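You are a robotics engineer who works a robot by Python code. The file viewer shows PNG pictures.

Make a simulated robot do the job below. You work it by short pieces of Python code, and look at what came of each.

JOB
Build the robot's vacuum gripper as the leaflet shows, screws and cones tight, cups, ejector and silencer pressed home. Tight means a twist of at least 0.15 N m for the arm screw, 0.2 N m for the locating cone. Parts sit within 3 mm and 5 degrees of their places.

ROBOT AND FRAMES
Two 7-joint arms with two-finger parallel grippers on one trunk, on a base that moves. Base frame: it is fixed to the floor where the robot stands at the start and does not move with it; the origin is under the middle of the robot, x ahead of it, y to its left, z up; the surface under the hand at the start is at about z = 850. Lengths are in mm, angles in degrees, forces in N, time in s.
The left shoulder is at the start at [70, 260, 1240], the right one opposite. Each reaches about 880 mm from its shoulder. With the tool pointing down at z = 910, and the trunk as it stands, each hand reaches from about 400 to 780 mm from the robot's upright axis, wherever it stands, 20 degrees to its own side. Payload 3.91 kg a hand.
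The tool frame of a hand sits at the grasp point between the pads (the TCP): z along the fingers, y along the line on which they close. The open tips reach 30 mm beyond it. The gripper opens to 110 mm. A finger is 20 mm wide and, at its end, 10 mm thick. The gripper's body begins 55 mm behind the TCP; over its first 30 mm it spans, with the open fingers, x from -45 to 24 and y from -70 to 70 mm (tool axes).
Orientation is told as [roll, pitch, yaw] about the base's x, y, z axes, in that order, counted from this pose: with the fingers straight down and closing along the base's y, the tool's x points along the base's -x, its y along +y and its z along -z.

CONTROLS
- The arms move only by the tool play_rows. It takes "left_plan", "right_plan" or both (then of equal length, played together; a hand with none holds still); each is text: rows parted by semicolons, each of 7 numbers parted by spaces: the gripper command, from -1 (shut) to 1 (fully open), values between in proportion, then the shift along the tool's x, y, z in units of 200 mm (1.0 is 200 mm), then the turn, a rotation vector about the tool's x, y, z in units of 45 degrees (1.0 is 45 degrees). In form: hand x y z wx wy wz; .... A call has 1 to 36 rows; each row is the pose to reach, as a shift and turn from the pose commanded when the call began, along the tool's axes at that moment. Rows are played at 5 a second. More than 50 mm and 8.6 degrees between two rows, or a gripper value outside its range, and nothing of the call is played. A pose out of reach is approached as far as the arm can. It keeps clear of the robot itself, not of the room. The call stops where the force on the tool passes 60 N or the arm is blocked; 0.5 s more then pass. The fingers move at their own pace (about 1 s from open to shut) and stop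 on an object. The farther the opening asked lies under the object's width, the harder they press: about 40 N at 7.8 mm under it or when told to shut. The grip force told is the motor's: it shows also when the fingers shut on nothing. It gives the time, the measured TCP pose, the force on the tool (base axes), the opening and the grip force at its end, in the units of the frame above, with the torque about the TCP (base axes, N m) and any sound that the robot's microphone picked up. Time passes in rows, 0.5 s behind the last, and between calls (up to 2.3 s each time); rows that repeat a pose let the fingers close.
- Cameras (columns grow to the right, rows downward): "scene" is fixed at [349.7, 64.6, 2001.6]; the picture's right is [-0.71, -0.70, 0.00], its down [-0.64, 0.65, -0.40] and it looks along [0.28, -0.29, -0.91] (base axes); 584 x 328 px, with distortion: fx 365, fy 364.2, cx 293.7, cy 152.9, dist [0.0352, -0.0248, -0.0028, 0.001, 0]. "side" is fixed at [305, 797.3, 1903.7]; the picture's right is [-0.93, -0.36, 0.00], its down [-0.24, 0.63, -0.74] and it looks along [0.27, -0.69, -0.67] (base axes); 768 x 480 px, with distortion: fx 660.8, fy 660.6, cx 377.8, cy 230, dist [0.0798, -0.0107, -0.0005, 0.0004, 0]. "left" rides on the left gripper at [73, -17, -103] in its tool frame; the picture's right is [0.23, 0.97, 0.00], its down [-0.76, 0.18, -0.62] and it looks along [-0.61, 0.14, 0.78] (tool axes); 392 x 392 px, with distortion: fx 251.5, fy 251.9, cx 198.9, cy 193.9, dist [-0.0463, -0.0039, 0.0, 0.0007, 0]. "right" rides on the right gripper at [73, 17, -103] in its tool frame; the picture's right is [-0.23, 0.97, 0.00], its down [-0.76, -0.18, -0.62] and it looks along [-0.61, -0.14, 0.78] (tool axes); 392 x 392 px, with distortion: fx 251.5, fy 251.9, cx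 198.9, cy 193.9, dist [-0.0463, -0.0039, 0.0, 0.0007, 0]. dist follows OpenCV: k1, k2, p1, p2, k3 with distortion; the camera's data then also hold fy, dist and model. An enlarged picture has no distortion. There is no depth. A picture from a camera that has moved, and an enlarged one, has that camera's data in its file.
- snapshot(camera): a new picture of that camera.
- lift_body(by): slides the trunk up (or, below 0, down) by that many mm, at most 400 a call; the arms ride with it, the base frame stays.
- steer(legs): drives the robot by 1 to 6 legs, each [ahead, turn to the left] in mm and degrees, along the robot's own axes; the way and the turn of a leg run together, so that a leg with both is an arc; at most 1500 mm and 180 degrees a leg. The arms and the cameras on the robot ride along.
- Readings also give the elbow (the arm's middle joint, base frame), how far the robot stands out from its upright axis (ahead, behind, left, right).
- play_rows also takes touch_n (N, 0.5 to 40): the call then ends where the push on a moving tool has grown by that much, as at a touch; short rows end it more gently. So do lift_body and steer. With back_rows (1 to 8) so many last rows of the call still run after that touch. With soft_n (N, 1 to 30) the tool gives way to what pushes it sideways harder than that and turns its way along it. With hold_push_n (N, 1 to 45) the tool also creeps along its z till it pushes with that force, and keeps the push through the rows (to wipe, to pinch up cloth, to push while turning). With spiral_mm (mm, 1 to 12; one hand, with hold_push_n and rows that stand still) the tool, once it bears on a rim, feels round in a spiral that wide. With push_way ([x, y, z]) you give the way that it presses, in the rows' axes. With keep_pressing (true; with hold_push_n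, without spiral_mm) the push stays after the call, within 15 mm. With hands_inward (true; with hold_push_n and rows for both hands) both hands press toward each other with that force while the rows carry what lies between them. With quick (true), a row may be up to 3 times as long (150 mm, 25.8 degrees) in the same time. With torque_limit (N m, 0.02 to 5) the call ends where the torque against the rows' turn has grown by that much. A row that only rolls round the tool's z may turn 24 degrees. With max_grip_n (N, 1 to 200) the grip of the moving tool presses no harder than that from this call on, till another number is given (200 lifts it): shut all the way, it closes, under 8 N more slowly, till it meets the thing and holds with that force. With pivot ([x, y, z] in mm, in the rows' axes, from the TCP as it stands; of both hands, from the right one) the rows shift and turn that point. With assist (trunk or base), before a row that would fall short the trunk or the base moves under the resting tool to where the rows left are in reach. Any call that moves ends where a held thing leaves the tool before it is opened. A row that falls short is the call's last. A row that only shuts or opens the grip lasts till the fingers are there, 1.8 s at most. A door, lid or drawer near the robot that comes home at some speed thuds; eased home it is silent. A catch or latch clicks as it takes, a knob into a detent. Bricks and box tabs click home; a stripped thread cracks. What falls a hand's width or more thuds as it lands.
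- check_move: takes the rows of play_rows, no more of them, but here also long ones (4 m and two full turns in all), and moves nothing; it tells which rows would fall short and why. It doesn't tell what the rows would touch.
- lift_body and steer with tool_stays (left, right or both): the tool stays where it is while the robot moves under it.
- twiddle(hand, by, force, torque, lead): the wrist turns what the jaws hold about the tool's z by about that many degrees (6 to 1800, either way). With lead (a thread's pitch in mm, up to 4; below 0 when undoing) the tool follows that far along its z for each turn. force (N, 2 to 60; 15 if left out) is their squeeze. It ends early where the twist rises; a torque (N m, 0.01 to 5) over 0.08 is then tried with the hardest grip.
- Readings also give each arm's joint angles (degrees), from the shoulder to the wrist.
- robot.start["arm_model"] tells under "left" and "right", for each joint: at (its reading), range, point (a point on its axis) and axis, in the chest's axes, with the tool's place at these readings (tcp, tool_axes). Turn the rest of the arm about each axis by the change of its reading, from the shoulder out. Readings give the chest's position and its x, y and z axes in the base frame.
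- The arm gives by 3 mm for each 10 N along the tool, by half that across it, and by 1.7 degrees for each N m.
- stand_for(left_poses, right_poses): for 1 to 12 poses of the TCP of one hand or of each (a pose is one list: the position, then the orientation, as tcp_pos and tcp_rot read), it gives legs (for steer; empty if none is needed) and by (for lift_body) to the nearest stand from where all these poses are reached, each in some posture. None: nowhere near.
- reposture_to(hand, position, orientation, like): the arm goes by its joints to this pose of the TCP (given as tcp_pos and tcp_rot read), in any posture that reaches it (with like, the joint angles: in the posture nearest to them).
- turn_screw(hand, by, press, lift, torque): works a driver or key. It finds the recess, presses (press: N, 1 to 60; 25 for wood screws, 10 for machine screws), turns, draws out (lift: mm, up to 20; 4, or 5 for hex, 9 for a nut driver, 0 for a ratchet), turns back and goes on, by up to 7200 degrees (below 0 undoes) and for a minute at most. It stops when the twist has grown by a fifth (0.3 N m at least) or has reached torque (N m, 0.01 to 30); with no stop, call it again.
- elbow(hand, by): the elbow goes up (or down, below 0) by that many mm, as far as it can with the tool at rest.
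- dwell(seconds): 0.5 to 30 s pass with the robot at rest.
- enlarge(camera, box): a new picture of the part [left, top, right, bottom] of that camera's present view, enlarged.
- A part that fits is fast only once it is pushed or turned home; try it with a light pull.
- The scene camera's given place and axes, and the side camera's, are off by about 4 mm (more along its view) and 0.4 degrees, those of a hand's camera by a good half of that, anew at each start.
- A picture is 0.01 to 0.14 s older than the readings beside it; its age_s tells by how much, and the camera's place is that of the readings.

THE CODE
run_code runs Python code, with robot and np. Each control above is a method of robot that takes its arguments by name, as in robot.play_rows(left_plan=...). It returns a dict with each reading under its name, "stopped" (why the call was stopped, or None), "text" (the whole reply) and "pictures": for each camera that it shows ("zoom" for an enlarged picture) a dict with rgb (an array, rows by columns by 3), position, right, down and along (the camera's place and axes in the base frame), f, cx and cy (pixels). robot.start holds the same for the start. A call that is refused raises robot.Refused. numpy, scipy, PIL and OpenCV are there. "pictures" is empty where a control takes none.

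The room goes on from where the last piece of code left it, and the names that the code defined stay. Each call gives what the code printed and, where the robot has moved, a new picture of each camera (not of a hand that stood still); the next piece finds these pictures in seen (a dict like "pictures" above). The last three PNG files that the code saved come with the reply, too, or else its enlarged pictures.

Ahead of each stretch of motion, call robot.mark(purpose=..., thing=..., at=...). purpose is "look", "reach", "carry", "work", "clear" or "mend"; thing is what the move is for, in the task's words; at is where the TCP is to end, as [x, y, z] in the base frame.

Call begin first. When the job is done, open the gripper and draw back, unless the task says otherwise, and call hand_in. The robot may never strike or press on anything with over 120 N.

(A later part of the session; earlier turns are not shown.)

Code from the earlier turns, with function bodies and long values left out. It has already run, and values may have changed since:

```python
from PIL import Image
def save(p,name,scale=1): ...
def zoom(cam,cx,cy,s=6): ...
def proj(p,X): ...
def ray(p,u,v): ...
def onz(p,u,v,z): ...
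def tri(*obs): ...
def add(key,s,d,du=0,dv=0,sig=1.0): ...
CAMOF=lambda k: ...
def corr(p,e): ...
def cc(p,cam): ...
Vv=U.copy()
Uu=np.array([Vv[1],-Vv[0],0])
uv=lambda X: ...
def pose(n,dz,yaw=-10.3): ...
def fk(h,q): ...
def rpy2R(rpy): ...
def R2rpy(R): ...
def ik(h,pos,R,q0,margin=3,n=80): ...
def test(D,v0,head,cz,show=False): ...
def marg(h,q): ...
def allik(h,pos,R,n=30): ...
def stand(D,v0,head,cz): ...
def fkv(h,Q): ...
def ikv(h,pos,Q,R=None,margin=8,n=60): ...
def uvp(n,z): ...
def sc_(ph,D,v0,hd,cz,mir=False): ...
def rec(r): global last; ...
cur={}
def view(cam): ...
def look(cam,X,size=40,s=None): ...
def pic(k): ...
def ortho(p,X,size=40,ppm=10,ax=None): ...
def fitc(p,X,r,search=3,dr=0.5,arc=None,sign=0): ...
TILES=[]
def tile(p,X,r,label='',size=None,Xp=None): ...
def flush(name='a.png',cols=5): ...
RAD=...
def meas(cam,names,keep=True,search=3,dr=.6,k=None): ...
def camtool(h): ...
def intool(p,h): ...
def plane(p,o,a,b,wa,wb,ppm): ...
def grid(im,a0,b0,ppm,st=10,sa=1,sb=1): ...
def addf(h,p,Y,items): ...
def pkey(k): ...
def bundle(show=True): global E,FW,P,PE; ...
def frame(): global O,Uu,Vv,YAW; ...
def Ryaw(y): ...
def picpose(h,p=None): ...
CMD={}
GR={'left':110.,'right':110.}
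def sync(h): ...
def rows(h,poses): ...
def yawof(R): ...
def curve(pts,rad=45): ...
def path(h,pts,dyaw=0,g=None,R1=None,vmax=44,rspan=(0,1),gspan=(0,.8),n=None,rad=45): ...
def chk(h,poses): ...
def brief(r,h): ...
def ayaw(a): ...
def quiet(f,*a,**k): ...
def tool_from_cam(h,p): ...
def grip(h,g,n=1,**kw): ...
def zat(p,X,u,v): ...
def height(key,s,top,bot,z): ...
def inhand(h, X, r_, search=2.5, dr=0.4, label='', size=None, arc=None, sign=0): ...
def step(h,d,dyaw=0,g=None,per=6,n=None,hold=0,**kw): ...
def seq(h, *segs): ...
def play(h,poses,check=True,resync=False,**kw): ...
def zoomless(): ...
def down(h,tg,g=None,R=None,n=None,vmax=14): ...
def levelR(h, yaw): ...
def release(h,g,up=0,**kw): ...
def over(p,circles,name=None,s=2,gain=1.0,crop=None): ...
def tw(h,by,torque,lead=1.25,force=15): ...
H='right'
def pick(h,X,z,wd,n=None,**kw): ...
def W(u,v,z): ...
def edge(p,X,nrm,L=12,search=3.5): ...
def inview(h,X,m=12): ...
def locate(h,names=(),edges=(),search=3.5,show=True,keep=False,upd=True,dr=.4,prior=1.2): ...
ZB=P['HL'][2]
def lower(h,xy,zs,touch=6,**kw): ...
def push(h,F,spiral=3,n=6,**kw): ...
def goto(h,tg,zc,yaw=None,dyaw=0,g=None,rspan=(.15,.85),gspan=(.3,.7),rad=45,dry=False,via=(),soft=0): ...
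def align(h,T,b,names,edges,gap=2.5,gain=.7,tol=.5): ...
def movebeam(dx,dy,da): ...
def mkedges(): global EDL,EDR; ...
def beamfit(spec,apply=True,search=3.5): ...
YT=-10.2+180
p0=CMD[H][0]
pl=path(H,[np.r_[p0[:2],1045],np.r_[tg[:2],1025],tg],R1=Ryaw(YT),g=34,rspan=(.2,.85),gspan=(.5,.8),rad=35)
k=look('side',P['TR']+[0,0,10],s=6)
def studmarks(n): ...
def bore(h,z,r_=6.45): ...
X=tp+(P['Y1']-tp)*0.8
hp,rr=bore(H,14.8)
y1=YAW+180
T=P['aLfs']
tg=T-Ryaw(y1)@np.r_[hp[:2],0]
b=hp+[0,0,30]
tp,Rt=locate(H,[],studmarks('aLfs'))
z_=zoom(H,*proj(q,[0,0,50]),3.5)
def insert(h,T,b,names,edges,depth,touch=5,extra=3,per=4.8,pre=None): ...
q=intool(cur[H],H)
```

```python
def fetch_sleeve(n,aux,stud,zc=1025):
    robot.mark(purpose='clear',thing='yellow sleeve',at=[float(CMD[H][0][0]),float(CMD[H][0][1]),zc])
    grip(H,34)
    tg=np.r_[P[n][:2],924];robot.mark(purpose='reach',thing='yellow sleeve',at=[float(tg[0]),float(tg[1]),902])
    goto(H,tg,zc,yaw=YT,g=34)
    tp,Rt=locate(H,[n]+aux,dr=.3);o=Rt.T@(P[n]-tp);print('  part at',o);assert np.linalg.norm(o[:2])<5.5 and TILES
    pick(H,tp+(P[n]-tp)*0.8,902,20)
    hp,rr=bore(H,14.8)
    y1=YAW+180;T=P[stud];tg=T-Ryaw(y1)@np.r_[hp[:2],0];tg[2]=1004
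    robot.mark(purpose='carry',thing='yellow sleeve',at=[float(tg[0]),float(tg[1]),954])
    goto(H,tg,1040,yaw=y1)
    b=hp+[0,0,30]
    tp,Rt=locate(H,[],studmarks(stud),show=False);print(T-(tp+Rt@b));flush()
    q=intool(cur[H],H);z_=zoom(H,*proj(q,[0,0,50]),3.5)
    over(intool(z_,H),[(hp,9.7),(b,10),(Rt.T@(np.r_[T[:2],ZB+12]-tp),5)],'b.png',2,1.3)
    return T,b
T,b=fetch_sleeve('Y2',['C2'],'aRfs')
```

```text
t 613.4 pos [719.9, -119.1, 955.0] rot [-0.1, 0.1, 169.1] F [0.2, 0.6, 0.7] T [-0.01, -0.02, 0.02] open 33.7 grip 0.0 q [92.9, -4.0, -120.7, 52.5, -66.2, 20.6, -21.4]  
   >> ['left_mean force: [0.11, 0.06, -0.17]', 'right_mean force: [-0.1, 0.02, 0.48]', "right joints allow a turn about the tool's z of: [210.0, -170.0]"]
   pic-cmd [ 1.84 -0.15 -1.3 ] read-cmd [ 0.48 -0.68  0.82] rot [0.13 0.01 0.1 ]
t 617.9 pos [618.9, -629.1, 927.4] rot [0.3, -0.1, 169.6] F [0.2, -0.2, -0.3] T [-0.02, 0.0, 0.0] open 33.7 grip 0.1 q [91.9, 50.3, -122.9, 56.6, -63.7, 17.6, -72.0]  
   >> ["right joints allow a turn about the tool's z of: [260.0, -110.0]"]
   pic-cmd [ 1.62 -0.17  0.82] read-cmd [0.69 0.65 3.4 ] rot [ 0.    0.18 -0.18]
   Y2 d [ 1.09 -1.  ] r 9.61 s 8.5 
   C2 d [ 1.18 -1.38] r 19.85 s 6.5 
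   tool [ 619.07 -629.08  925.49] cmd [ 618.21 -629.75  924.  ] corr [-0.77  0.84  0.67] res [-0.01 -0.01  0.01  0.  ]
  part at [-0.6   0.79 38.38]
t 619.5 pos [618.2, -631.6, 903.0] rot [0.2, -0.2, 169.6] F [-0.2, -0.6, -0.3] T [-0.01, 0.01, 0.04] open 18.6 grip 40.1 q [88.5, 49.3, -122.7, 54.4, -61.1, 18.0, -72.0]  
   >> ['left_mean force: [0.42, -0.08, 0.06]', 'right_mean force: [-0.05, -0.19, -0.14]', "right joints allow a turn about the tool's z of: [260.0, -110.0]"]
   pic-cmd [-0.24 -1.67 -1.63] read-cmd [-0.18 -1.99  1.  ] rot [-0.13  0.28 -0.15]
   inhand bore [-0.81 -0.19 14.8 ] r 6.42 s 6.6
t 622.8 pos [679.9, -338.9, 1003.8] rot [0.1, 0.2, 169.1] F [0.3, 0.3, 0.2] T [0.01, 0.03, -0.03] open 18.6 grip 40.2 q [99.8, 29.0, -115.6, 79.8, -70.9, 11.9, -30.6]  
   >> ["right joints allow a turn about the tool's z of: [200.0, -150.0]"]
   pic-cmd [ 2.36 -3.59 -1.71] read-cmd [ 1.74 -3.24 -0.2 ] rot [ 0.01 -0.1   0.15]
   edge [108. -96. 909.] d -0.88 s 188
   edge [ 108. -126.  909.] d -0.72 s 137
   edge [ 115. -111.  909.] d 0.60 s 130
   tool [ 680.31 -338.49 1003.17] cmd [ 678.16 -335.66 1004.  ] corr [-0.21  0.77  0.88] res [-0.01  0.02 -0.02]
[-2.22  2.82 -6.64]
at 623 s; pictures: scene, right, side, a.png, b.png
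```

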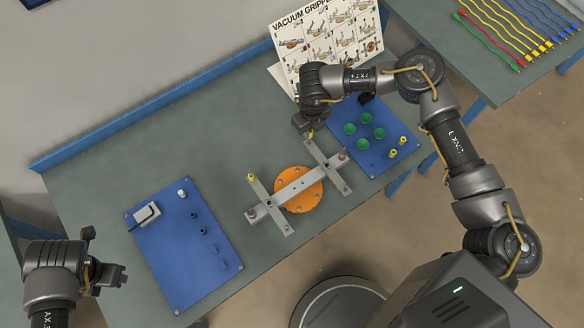

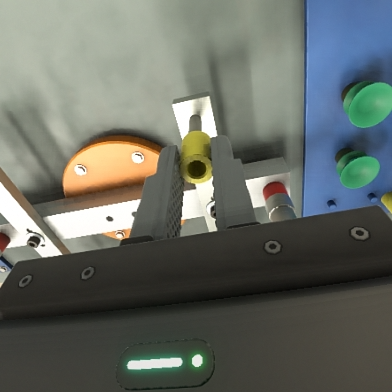

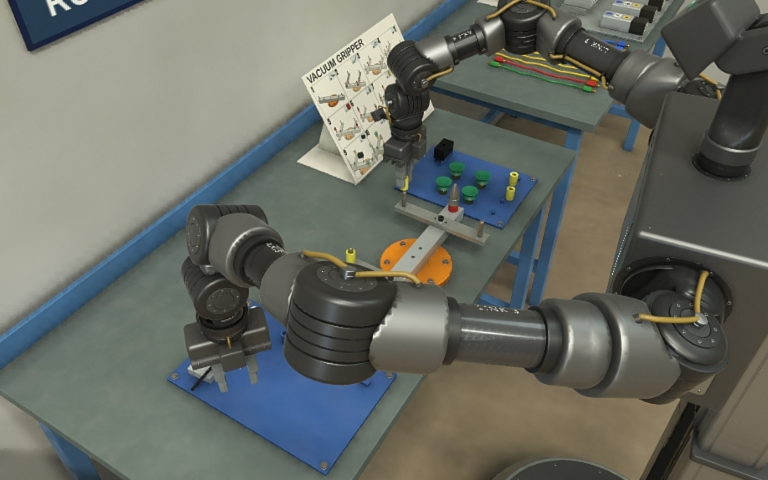

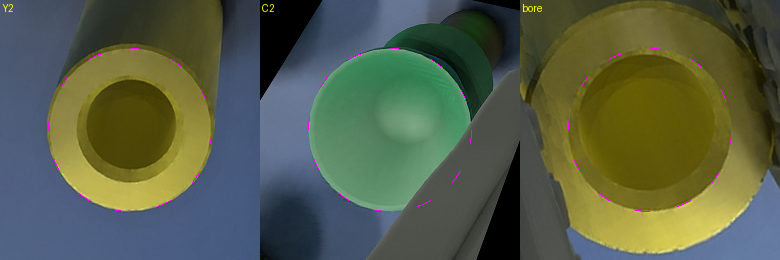

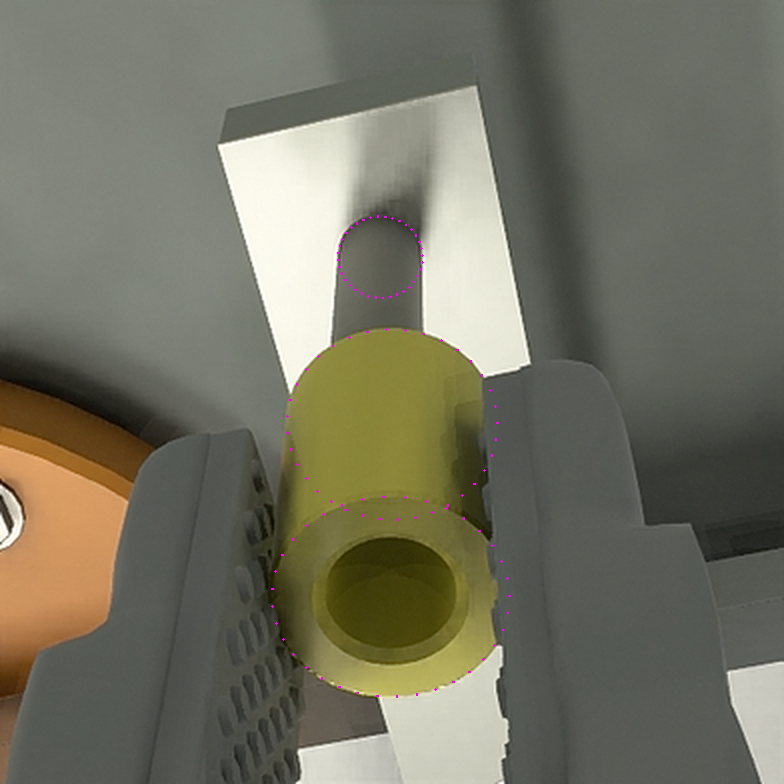

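```python
def align(h,T,b,names,edges,gap=2.5,gain=.8,tol=.45):
    tp,Rt=quiet(locate,h,names,edges,show=False,dr=.1);d=T-(tp+Rt@b);print('  offset',d)
    for i in range(2):
        n=np.linalg.norm(d[:2])
        if n>(tol if i==0 else 1.3) or (i==0 and d[2]<-gap-2):
            g_=0 if n<tol else (0.65 if (n>2 and i==0) else gain)
            d=np.r_[d[:2]*g_,min(0,d[2]+gap-0.8*i)];Rz=CMD[h][1]
            play(h,[(tp+d*[.7,.7,.5],Rz,GR[h]),(tp+d,Rz,GR[h])],check=False)
            tp,Rt=quiet(locate,h,names,edges,show=False,dr=.1);d=T-(tp+Rt@b);print('  offset',d)
    return tp,Rt,d
r=insert(H,T,b,[],studmarks('aRfs'),42.4)
q=intool(cur[H],H);over(zoom(H,*proj(q,[0,0,25]),3.5),[],'b.png',1,1.3)
```

```text
offset [-2.25  2.84 -6.66]
t 623.4 pos [678.8, -337.0, 999.8] rot [0.1, 0.2, 169.1] F [-0.3, 0.1, -0.9] T [0.0, 0.0, -0.01] open 18.6 grip 39.9 q [99.4, 29.1, -115.4, 80.5, -70.7, 11.3, -30.0]  
   >> ["right joints allow a turn about the tool's z of: [200.0, -150.0]"]
   pic-cmd [ 0.64  0.49 -1.44] read-cmd [-0.07 -0.34  0.87] rot [-0.03 -0.08  0.11]
  offset [ 0.21 -0.09 -3.02]
t 626.8 pos [677.3, -335.8, 954.0] rot [0.1, 0.2, 169.1] F [1.5, -1.0, 1.7] T [-0.02, -0.03, 0.0] open 18.6 grip 39.9 q [95.1, 28.0, -117.8, 78.4, -65.8, 9.1, -30.3] STOP stopped in row 13 (right hand): the force on the tool changed by as much as was asked; the commanded pose now lies on the row's line, as far along as the tool got
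   >> ["right joints allow a turn about the tool's z of: [210.0, -150.0]", "stopped in row 13 (right hand): the force on the tool changed by as much as was asked; the commanded pose now lies on the row's line, as far along as the tool got"]
   now [ 677.89 -335.55  953.24] pic [ 676.61 -335.73  952.47]
  in by 42.5
at 627 s; pictures: scene, right, side, b.png
```

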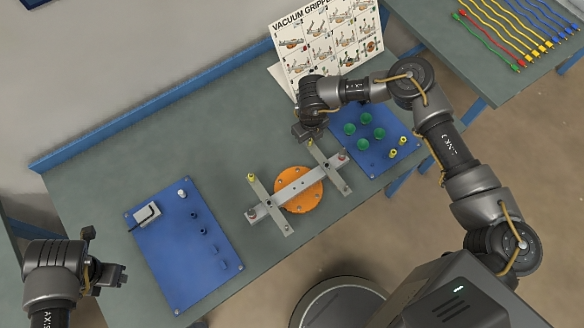

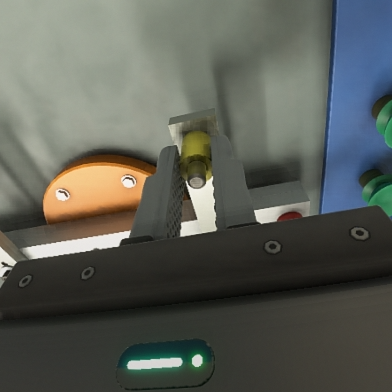

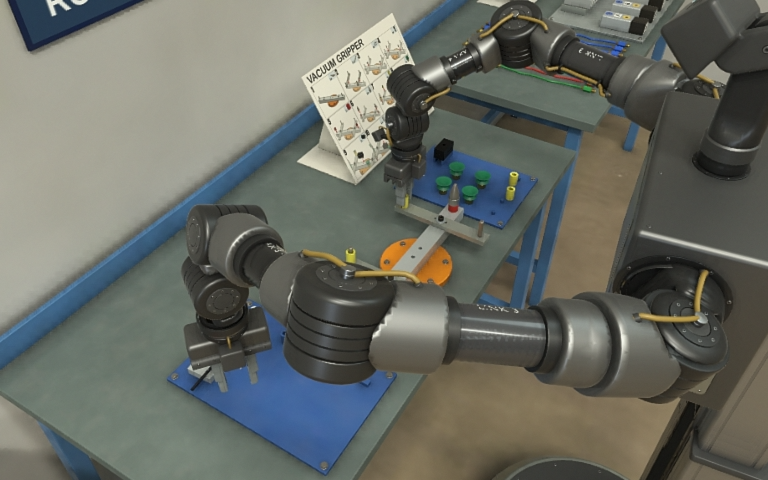

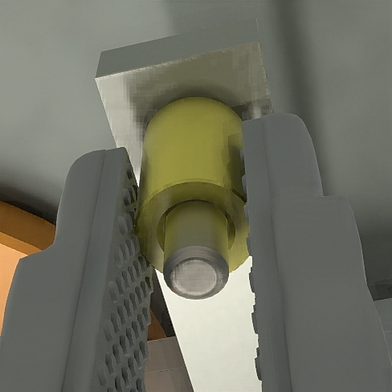

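```python
T,b=fetch_sleeve('Y4',['Y3','C3'],'aLns',zc=1030)
```

```text
t 627.4 pos [676.3, -336.6, 954.3] rot [0.2, 0.2, 169.1] F [-0.3, -0.3, 0.1] T [0.02, 0.01, -0.03] open 33.5 grip 0.1 q [95.1, 28.1, -117.8, 78.5, -65.8, 9.0, -30.3]  
   >> ['left_mean force: [0.25, -0.13, -0.07]', 'right_mean force: [0.75, -0.76, 0.56]', "right joints allow a turn about the tool's z of: [210.0, -150.0]"]
   pic-cmd [-0.92 -1.8  -1.63] read-cmd [-1.59 -1.05  1.06] rot [-0.11 -0.2   0.21]
t 630.5 pos [459.2, -517.6, 923.5] rot [0.1, -0.3, 169.7] F [0.3, -0.7, -0.2] T [0.0, 0.0, -0.05] open 33.5 grip 0.1 q [95.7, 70.5, -121.3, 113.0, -65.4, -8.1, -41.8]  
   >> ["right joints allow a turn about the tool's z of: [210.0, -130.0]"]
   pic-cmd [-2.51 -2.45 -2.63] read-cmd [-2.54 -0.55 -0.5 ] rot [-0.1   0.19 -0.19]
   Y4 d [ 0.66 -1.85] r 9.88 s 7.6 
   Y3 d [ 0.57 -1.51] r 9.90 s 8.2 
   C3 not in view
   tool [ 459.12 -517.84  922.44] cmd [ 461.74 -517.05  924.  ] corr [-0.1   1.66  1.07] res [ 0.03  0.05 -0.01 -0.06]
  part at [ 2.53 -1.33 35.35]
t 631.9 pos [461.2, -515.8, 903.3] rot [0.0, -0.1, 170.0] F [0.2, 0.2, 1.3] T [-0.05, -0.01, -0.01] open 18.4 grip 40.0 q [92.4, 69.0, -121.6, 111.0, -62.2, -9.3, -43.0]  
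   >> ['left_mean force: [0.29, 0.16, 0.0]', 'right_mean force: [0.23, 0.3, 0.08]', "right joints allow a turn about the tool's z of: [210.0, -130.0]"]
   pic-cmd [ 0.47  0.52 -0.01] read-cmd [-0.02  1.41  1.3 ] rot [-0.07  0.19  0.26]
   inhand bore [ 0.9   0.05 14.8 ] r 6.35 s 6.7
t 635.9 pos [529.0, -79.6, 1005.7] rot [0.2, -0.1, 168.8] F [1.2, -0.4, -0.6] T [0.0, 0.01, 0.0] open 18.3 grip 40.4 q [101.9, 3.6, -110.5, 108.5, -67.8, 5.2, 22.4]  
   >> ["right joints allow a turn about the tool's z of: [150.0, -200.0]"]
   pic-cmd [2.2  0.81 1.17] read-cmd [2.46 1.49 1.7 ] rot [-0.16  0.21  0.  ]
   edge [-73. 125. 909.] d -0.64 s 138
   edge [-73.  95. 909.] d -0.48 s 67
   tool [ 528.21  -79.64 1005.36] cmd [ 526.54  -81.09 1004.  ] corr [-0.53  0.65  0.19] res [-0.08  0.06]
[-1.5  -1.33 -8.83]
at 636 s; pictures: scene, right, side, a.png, b.png
```

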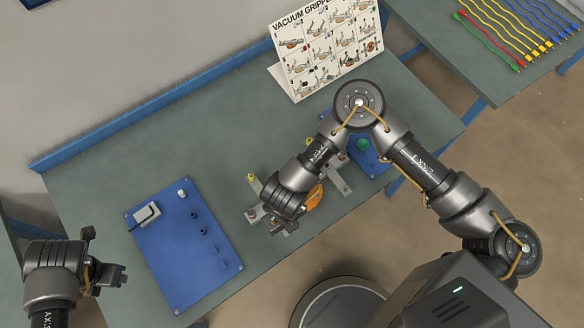

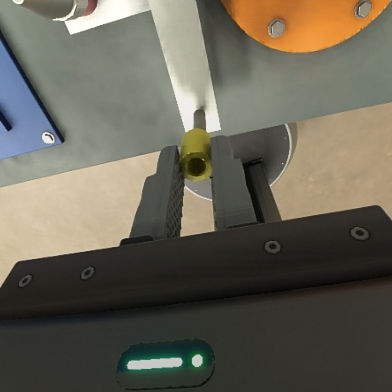

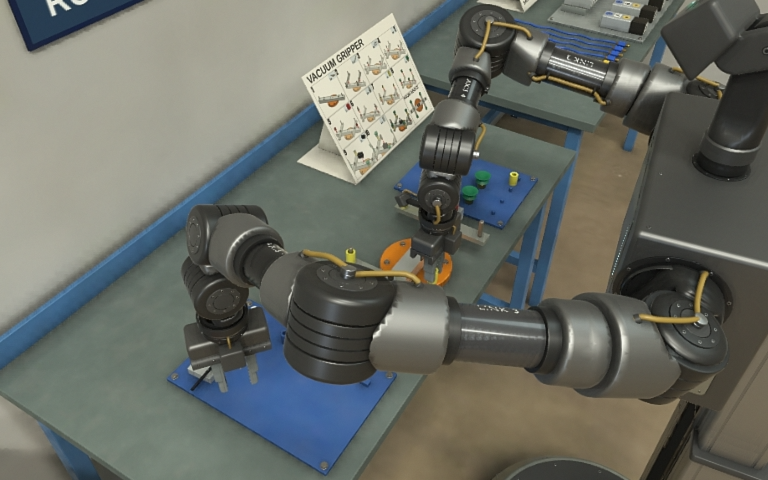

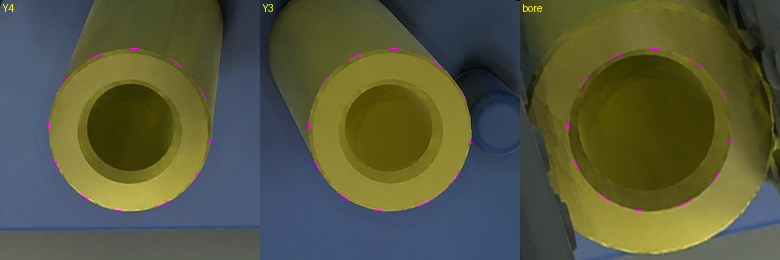

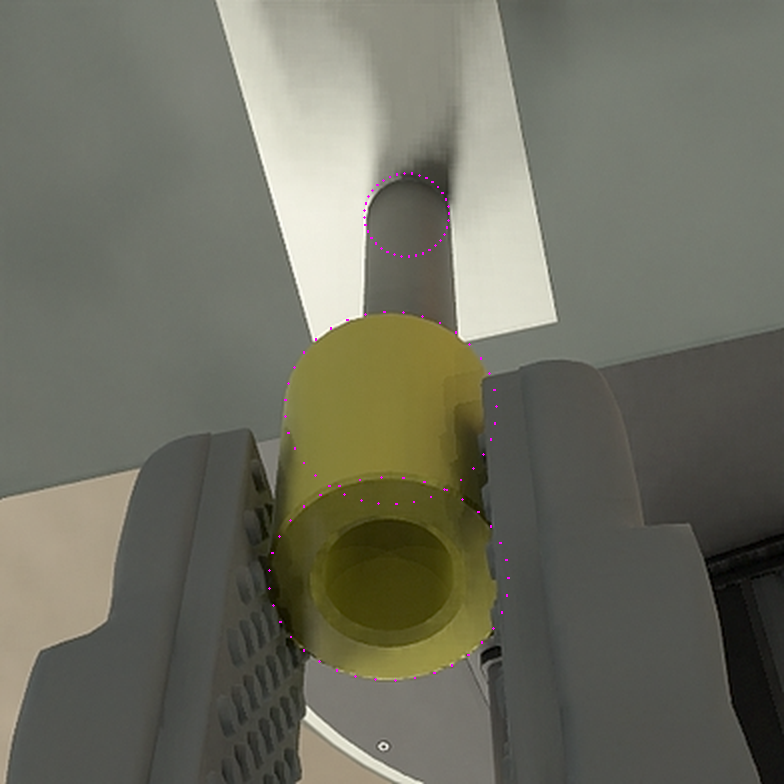

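```python
_edge0=edge
class Pt(np.ndarray): pass
def short(X): Y=np.asarray(X).view(Pt);Y.L=4;return Y
def edge(p,X,nrm,L=12,search=3.5):
    if isinstance(X,Pt): return _edge0(p,np.asarray(X),nrm,4,2.0)
    return _edge0(p,X,nrm,L,search)
def studmarks(n):
    u_,v_,_=uv(P[n]);za=ZB+12
    if u_>0: return [(W(u_+10,v_+15,za),Vv),(W(u_+10,v_-15,za),Vv),(W(u_+17,v_,za),Uu)]
    return [(W(u_+14,v_+15,za),Vv),(W(u_+14,v_-15,za),Vv),(short(W(u_-17,v_-12,za)),Uu)]
tp,Rt=locate(H,[],studmarks('aLns'));tp=np.asarray(tp);print(T-(tp+Rt@b));flush()
q=intool(cur[H],H);z_=zoom(H,*proj(q,[0,0,50]),3.5)
over(intool(z_,H),[(b,10),(Rt.T@(np.r_[T[:2],ZB+12]-tp),5)],'b.png',1.5,1.3)
```

```text
edge [-84. 125. 909.] d -0.72 s 169
   edge [-84.  95. 909.] d -0.48 s 101
   edge [-115.   98.  909.] d 0.58 s 122
   tool [ 528.58  -79.7  1005.84] cmd [ 528.21  -79.64 1005.36] corr [-0.16  0.59  0.67] res [-0.07  0.07  0.  ]
[-1.87 -1.26 -9.31]
at 636 s; pictures: a.png, b.png
```

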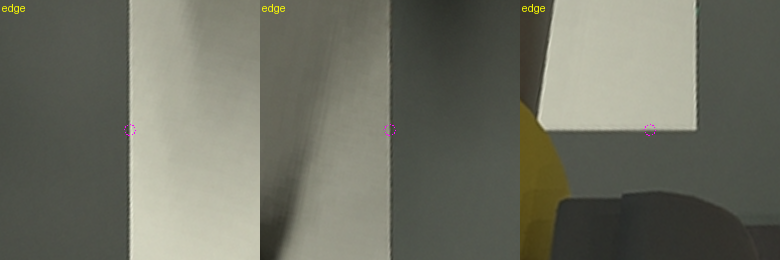

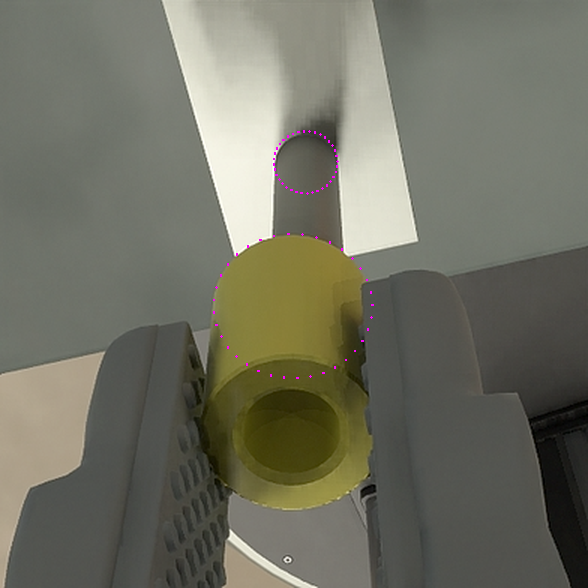

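```python
r=insert(H,T,b,[],studmarks('aLns'),42.4)
q=intool(cur[H],H);over(zoom(H,*proj(q,[0,0,25]),3.5),[],'b.png',1,1.3)
```

```text
offset [-1.93 -1.24 -9.45]
t 636.8 pos [526.6, -81.6, 1000.2] rot [0.2, -0.1, 168.9] F [-0.7, -0.2, -1.0] T [0.05, -0.01, 0.01] open 18.3 grip 39.8 q [101.2, 3.6, -110.9, 108.9, -67.6, 4.3, 22.6]  
   >> ["right joints allow a turn about the tool's z of: [150.0, -200.0]"]
   pic-cmd [-0.83 -0.33 -0.06] read-cmd [-0.79 -1.07  1.27] rot [-0.16  0.13  0.07]
  offset [ 0.61 -0.12 -3.22]
t 638.3 pos [527.0, -80.7, 996.3] rot [0.3, -0.1, 168.9] F [0.2, -1.0, 0.5] T [-0.03, -0.02, -0.01] open 18.3 grip 40.3 q [100.7, 3.4, -111.1, 108.6, -67.7, 3.9, 22.5] STOP stopped in row 5 (right hand): the force on the tool changed by as much as was asked; the commanded pose now lies on the row's line, as far along as the tool got
   >> ["right joints allow a turn about the tool's z of: [150.0, -200.0]", "stopped in row 5 (right hand): the force on the tool changed by as much as was asked; the commanded pose now lies on the row's line, as far along as the tool got"]
   now [526.55 -80.95 996.06] pic [527.72 -80.39 995.82]
  in by -0.3
  caught; offset [ 0.4  -0.24  0.23]
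t 641.4 pos [527.0, -80.0, 955.7] rot [0.2, -0.1, 168.9] F [-1.3, -0.6, -0.3] T [0.01, 0.02, 0.0] open 18.3 grip 40.2 q [95.9, 2.8, -113.7, 105.6, -66.1, -0.3, 20.1] STOP stopped in row 12 (right hand): the force on the tool changed by as much as was asked; the commanded pose now lies on the row's line, as far along as the tool got
   >> ["right joints allow a turn about the tool's z of: [150.0, -200.0]", "stopped in row 12 (right hand): the force on the tool changed by as much as was asked; the commanded pose now lies on the row's line, as far along as the tool got"]
   now [526.52 -80.85 954.88] pic [526.91 -81.31 954.06]
  in by 40.9
at 641 s; pictures: scene, right, side, b.png
```

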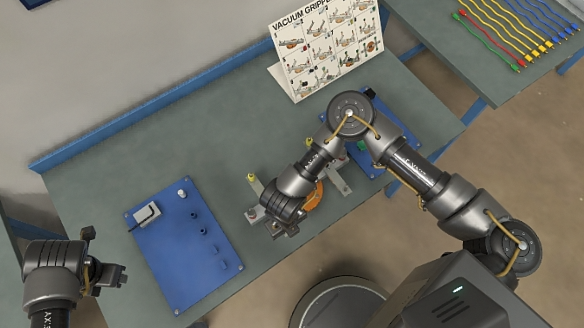

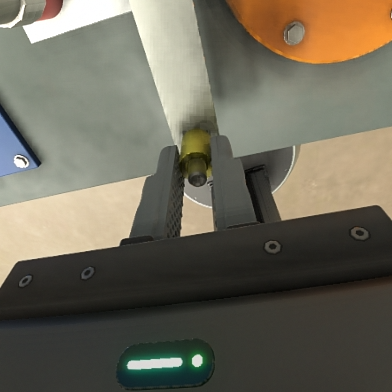

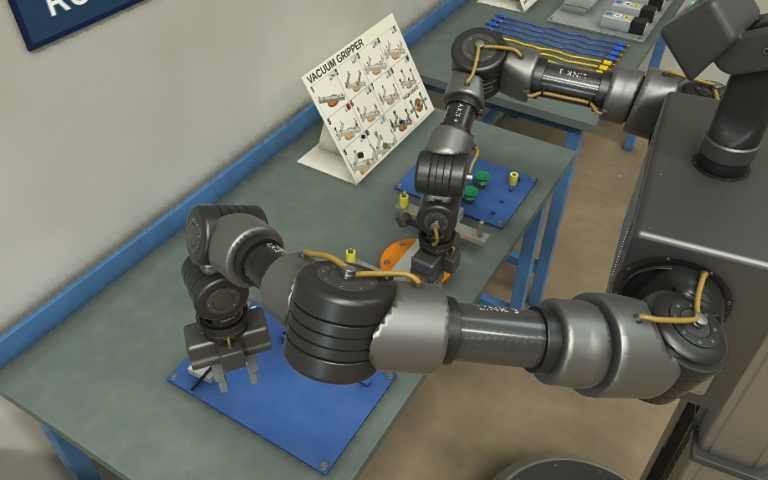

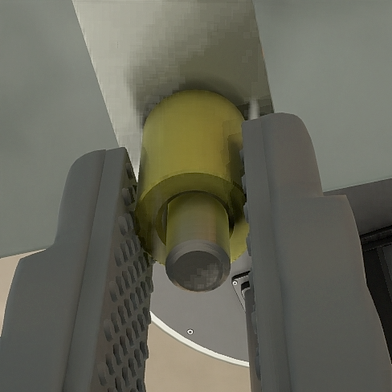

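```python
T,b=fetch_sleeve('Y3',['C3'],'aRns',zc=1015)
```

```text
t 642.2 pos [527.3, -79.8, 955.6] rot [0.2, -0.1, 168.8] F [0.8, -1.1, 0.4] T [0.01, -0.01, -0.03] open 33.3 grip 0.2 q [95.9, 2.8, -113.7, 105.6, -66.1, -0.4, 20.1]  
   >> ['left_mean force: [0.05, 0.1, -0.16]', 'right_mean force: [-0.39, -0.26, 0.12]', "right joints allow a turn about the tool's z of: [150.0, -200.0]"]
   pic-cmd [ 0.63 -0.32 -0.95] read-cmd [0.78 1.05 0.72] rot [-0.16  0.18  0.08]
t 646.5 pos [469.8, -578.3, 923.5] rot [0.1, 0.2, 170.1] F [-0.9, 0.7, 0.0] T [-0.05, -0.02, 0.02] open 33.3 grip 0.1 q [96.2, 73.6, -121.0, 102.6, -65.1, -3.8, -54.7]  
   >> ["right joints allow a turn about the tool's z of: [230.0, -120.0]"]
   pic-cmd [ 1.7  -1.55 -1.75] read-cmd [ 2.49 -1.38 -0.5 ] rot [-0.14  0.01  0.24]
   Y3 d [-0.45 -1.71] r 9.64 s 8.2 
   C3 d [-0.52 -1.95] r 19.81 s 7.0 
   tool [ 469.6  -576.81  922.66] cmd [ 467.31 -576.92  924.  ] corr [0.58 1.66 0.42] res [-0.08  0.04  0.06 -0.07]
  part at [-2.24  0.42 35.55]
t 648.0 pos [466.6, -576.8, 904.2] rot [0.1, 0.2, 170.1] F [-0.3, 0.3, 0.8] T [0.01, 0.01, -0.05] open 18.2 grip 39.8 q [93.0, 72.8, -121.5, 101.7, -61.7, -4.8, -55.1]  
   >> ['left_mean force: [-0.2, -0.01, -0.04]', 'right_mean force: [-0.11, 0.18, 0.08]', "right joints allow a turn about the tool's z of: [230.0, -120.0]"]
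   pic-cmd [-1.05  0.26  0.43] read-cmd [-1.17  0.1   2.2 ] rot [-0.15  0.    0.27]
   inhand bore [ 1.44  0.12 14.8 ] r 6.33 s 6.2
t 651.3 pos [483.8, -299.2, 1005.9] rot [0.1, 0.0, 168.8] F [-0.3, -0.7, -0.3] T [0.0, 0.0, -0.01] open 18.2 grip 39.9 q [104.1, 38.5, -116.4, 131.3, -69.7, -2.8, 8.3]  
   >> ["right joints allow a turn about the tool's z of: [160.0, -180.0]"]
   pic-cmd [-0.13 -1.99  0.2 ] read-cmd [ 0.11 -2.08  1.9 ] rot [-0.06  0.2   0.01]
   edge [-84. -95. 909.] d -1.56 s 188
   edge [ -84. -125.  909.] d -1.44 s 81
   edge [-115. -122.  909.] d 0.94 s 124
   tool [ 483.28 -297.61 1005.  ] cmd [ 483.69 -297.12 1004.  ] corr [-0.28  1.5   0.8 ] res [-0.01 -0.01  0.01]
[ 0.56  0.54 -8.47]
at 651 s; pictures: scene, right, side, a.png, b.png
```

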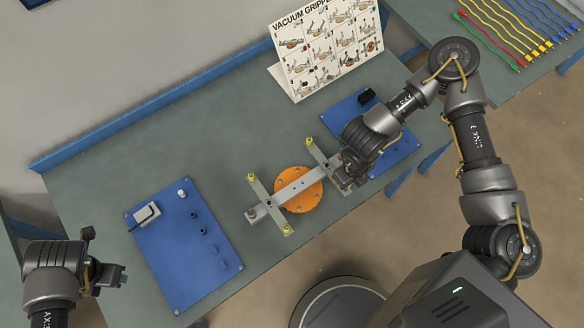

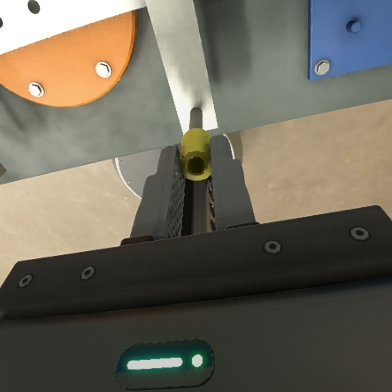

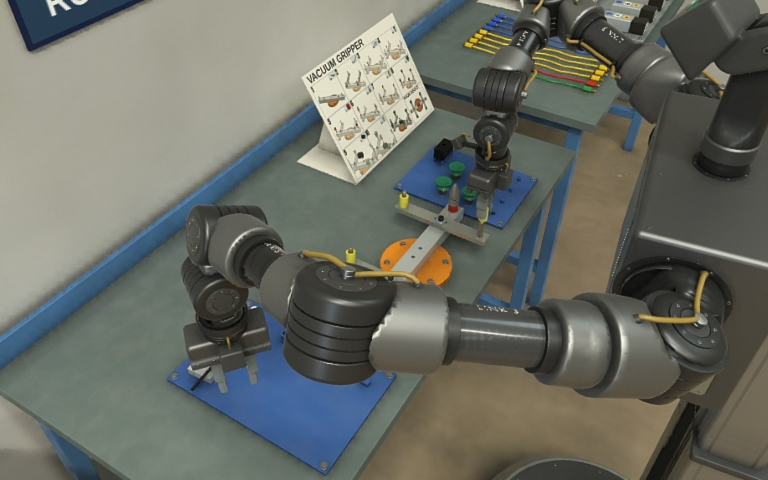

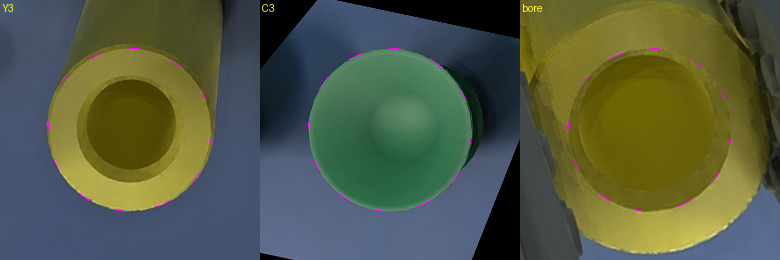

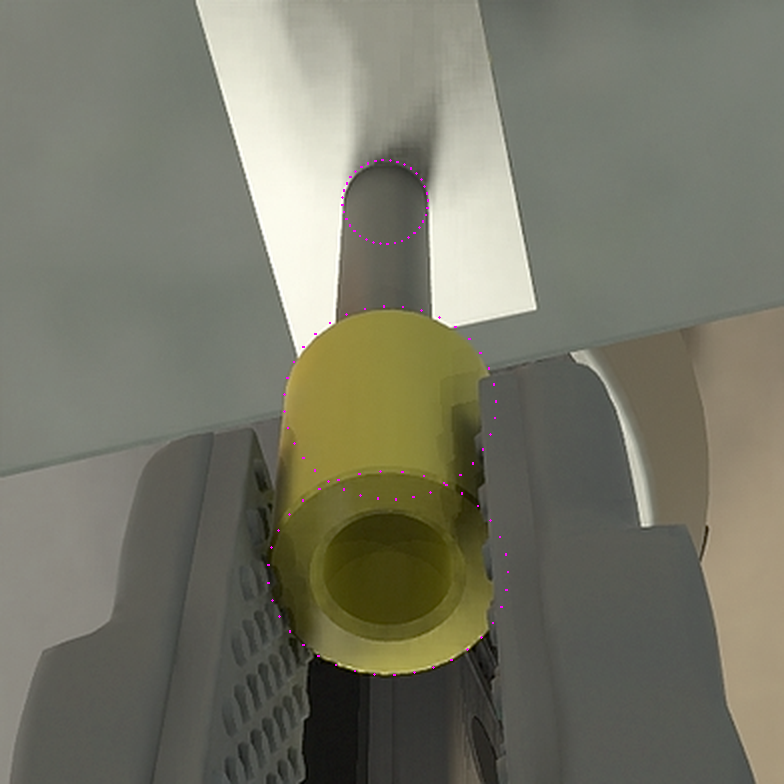

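```python
CP=intool(cur[H],H)['position']
hp,rr=bore(H,14.8);TILES.clear();hp=CP+(hp-CP)*6.42/rr;b=hp+[0,0,30];print(hp)
r=insert(H,T,b,[],studmarks('aRns'),42.4)
q=intool(cur[H],H);over(zoom(H,*proj(q,[0,0,25]),3.5),[],'b.png',1,1.3)
```

```text
inhand bore [ 1.49  0.12 14.8 ] r 6.33 s 5.6
[ 0.5  -0.13 16.42]
  offset [ 1.38  0.16 -7.04]
t 652.0 pos [484.4, -298.2, 1000.1] rot [0.0, 0.0, 168.8] F [-0.1, 0.6, 0.1] T [-0.01, -0.03, 0.0] open 18.2 grip 39.8 q [103.5, 38.4, -116.5, 131.0, -69.5, -3.4, 8.1]  
   >> ["right joints allow a turn about the tool's z of: [160.0, -180.0]"]
   pic-cmd [-1.03 -1.36 -2.08] read-cmd [-0.06 -0.68 -0.45] rot [0.1  0.09 0.05]
  offset [ 1.26  0.43 -2.13]
t 652.5 pos [483.7, -297.0, 999.9] rot [0.0, 0.0, 168.8] F [-0.1, -0.2, -0.3] T [0.03, -0.01, 0.01] open 18.2 grip 40.4 q [103.2, 38.2, -116.5, 130.7, -69.5, -3.6, 8.0]  
   >> ["right joints allow a turn about the tool's z of: [160.0, -180.0]"]
   pic-cmd [ 0.02 -0.73 -2.28] read-cmd [-0.69  0.7   0.15] rot [-0.04  0.24 -0.02]
  offset [ 0.13 -0.81 -1.  ]
t 655.7 pos [484.6, -298.9, 955.9] rot [0.1, 0.0, 168.8] F [-0.4, 0.5, 1.2] T [-0.01, -0.01, -0.03] open 18.2 grip 39.9 q [97.3, 37.4, -119.0, 127.1, -66.7, -9.6, 4.8] STOP stopped in row 12 (right hand): the force on the tool changed by as much as was asked; the commanded pose now lies on the row's line, as far along as the tool got
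   >> ["right joints allow a turn about the tool's z of: [160.0, -170.0]", "stopped in row 12 (right hand): the force on the tool changed by as much as was asked; the commanded pose now lies on the row's line, as far along as the tool got"]
   now [ 484.75 -297.38  954.86] pic [ 484.32 -298.13  953.83]
  in by 42.5
at 656 s; pictures: scene, right, side, b.png
```

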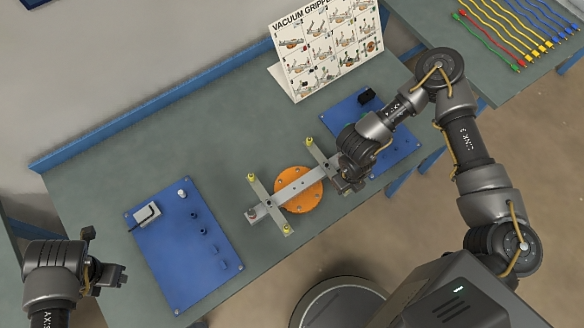

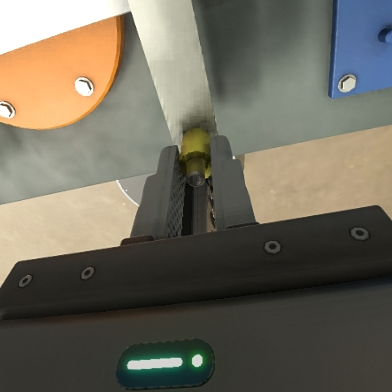

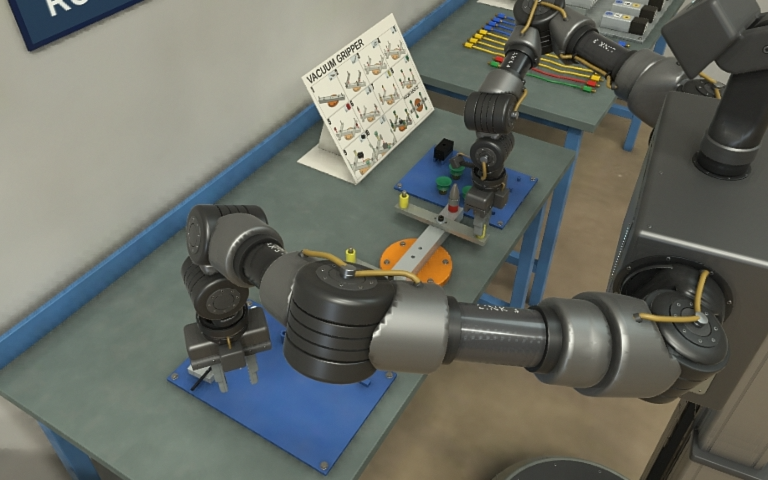

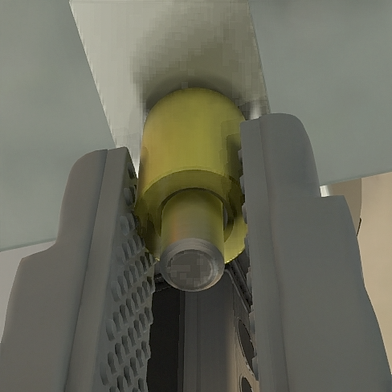

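```python
robot.mark(purpose='clear',thing='yellow sleeve',at=[float(CMD[H][0][0]),float(CMD[H][0][1]),1030])
r=grip(H,34)
tg=np.r_[P['C1'][:2],932];robot.mark(purpose='reach',thing='cup',at=[float(tg[0]),float(tg[1]),900])
r=goto(H,tg,1035,yaw=YT,g=54)
RAD.update(C1=19.9,C2=19.9,C3=19.9,C4=19.9)
tp,Rt=locate(H,['C1','C2'],dr=.3);print(Rt.T@(P['C1']-tp));flush()
view('side');k=look('side',P['C3']-[0,0,18],s=6);p_=pic(k)
a_=np.cross(p_['along'],[0,0,1.]);a_/=np.linalg.norm(a_)
Image.fromarray(grid(plane(p_,P['C3']+[0,0,15]-30*a_,a_,[0,0,-1],60,65,12),-30,51,12,5,1,-1)).save('b.png')
```

```text
t 656.5 pos [484.9, -298.9, 955.8] rot [0.1, 0.0, 168.8] F [0.4, 0.2, 0.1] T [-0.02, 0.0, -0.02] open 33.9 grip 0.2 q [97.3, 37.4, -119.0, 127.1, -66.7, -9.6, 4.7]  
   >> ['left_mean force: [0.0, -0.32, -0.06]', 'right_mean force: [-0.24, 0.01, 0.21]', "right joints allow a turn about the tool's z of: [160.0, -170.0]"]
   pic-cmd [-0.11 -0.76 -1.15] read-cmd [ 0.15 -1.52  0.94] rot [-0.09  0.22 -0.01]
t 660.0 pos [621.2, -478.6, 932.5] rot [0.1, 0.0, 169.6] F [1.4, 1.6, -0.1] T [-0.03, 0.04, -0.01] open 53.4 grip 0.0 q [96.0, 45.9, -123.6, 83.5, -61.4, 7.3, -43.8]  
   >> ["right joints allow a turn about the tool's z of: [220.0, -130.0]"]
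   pic-cmd [-2.03 -0.97 -1.3 ] read-cmd [-1.17  0.58  0.5 ] rot [ 0.03  0.07 -0.2 ]
   C1 d [ 0.58 -1.88] r 19.92 s 5.9 
   C2 d [ 0.64 -1.17] r 19.95 s 5.9 
   tool [ 620.48 -478.6   932.11] cmd [ 622.37 -479.18  932.  ] corr [0.14 1.56 1.41] res [ 0.04 -0.02 -0.02 -0.  ]
[ 2.01  0.24 38.77]
at 660 s; pictures: scene, right, side, a.png, b.png
```

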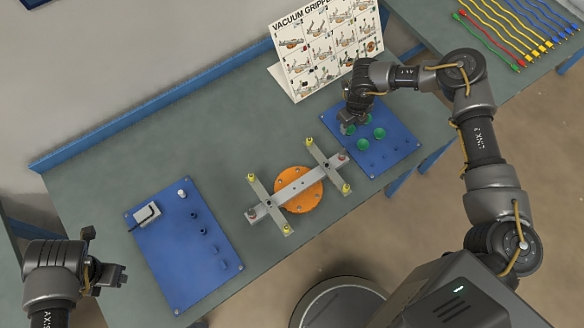

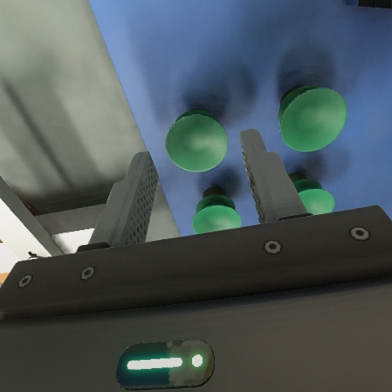

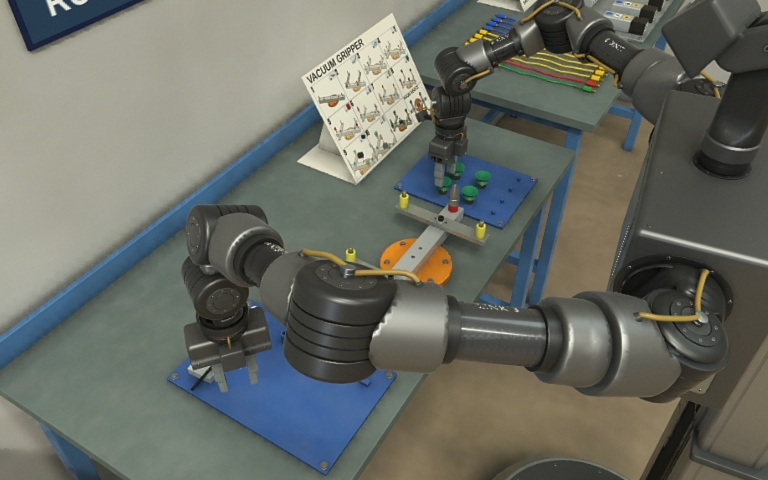

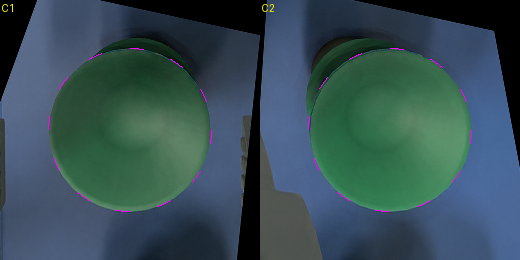

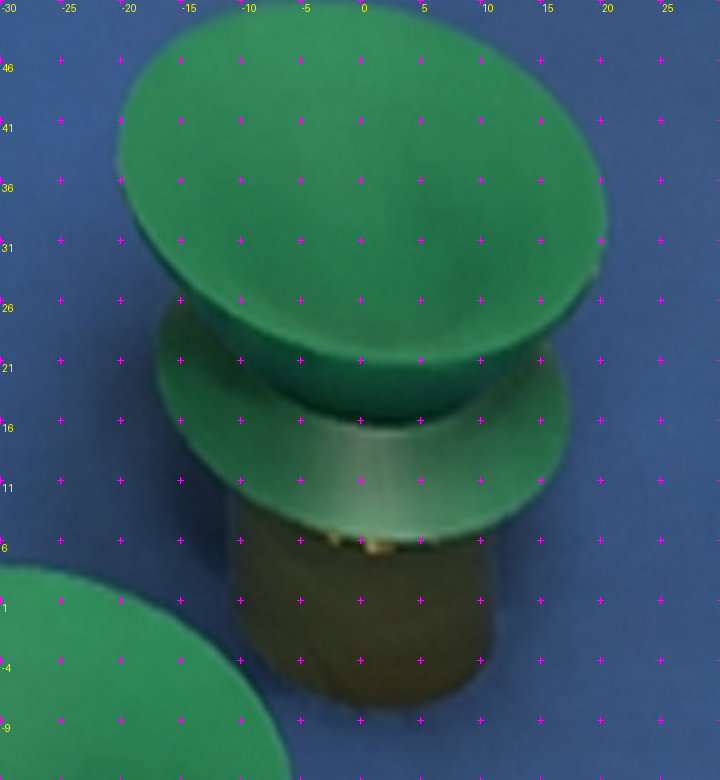

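```python
pl=down(H,np.r_[(tp+(P['C1']-tp)*0.7)[:2],900]);pl+=[pl[-1]]+[(pl[-1][0],pl[-1][1],0)]
r=play(H,pl)
tp,Rt=locate(H,['C2'],dr=.3,upd=False)
lp,rr=inhand(H,[0,0,7.5],19.9,search=3,dr=.5,label='lip');flush()
q=intool(cur[H],H);z_=zoom(H,*proj(q,[0,0,15]),3)
over(intool(z_,H),[(lp,20),(lp+[0,0,17],17),(lp+[0,0,36],11)],'b.png',2,1.3)
```

```text
t 662.0 pos [624.0, -480.8, 898.8] rot [0.1, -0.1, 169.7] F [-0.2, 1.1, -0.3] T [-0.02, -0.04, -0.04] open 37.2 grip 39.8 q [91.7, 44.3, -123.7, 79.6, -58.2, 6.8, -45.3]  
   >> ['left_mean force: [-0.02, 0.03, 0.0]', 'right_mean force: [-0.13, 0.12, 0.05]', "right joints allow a turn about the tool's z of: [230.0, -130.0]"]
   pic-cmd [ 1.71 -2.02 -0.33] read-cmd [ 2.2  -1.79 -1.2 ] rot [-0.01  0.14 -0.19]
   C2 d [-0.62 -2.16] r 20.05 s 6.0 
   tool [ 623.48 -479.18  898.84] cmd [ 621.8  -479.01  900.  ] corr [-0.02  1.85 -0.82] res [-0.01 -0.02]
   inhand lip [-1.92 -0.26  7.5 ] r 20.40 s 5.8
at 662 s; pictures: scene, right, side, a.png, b.png
```

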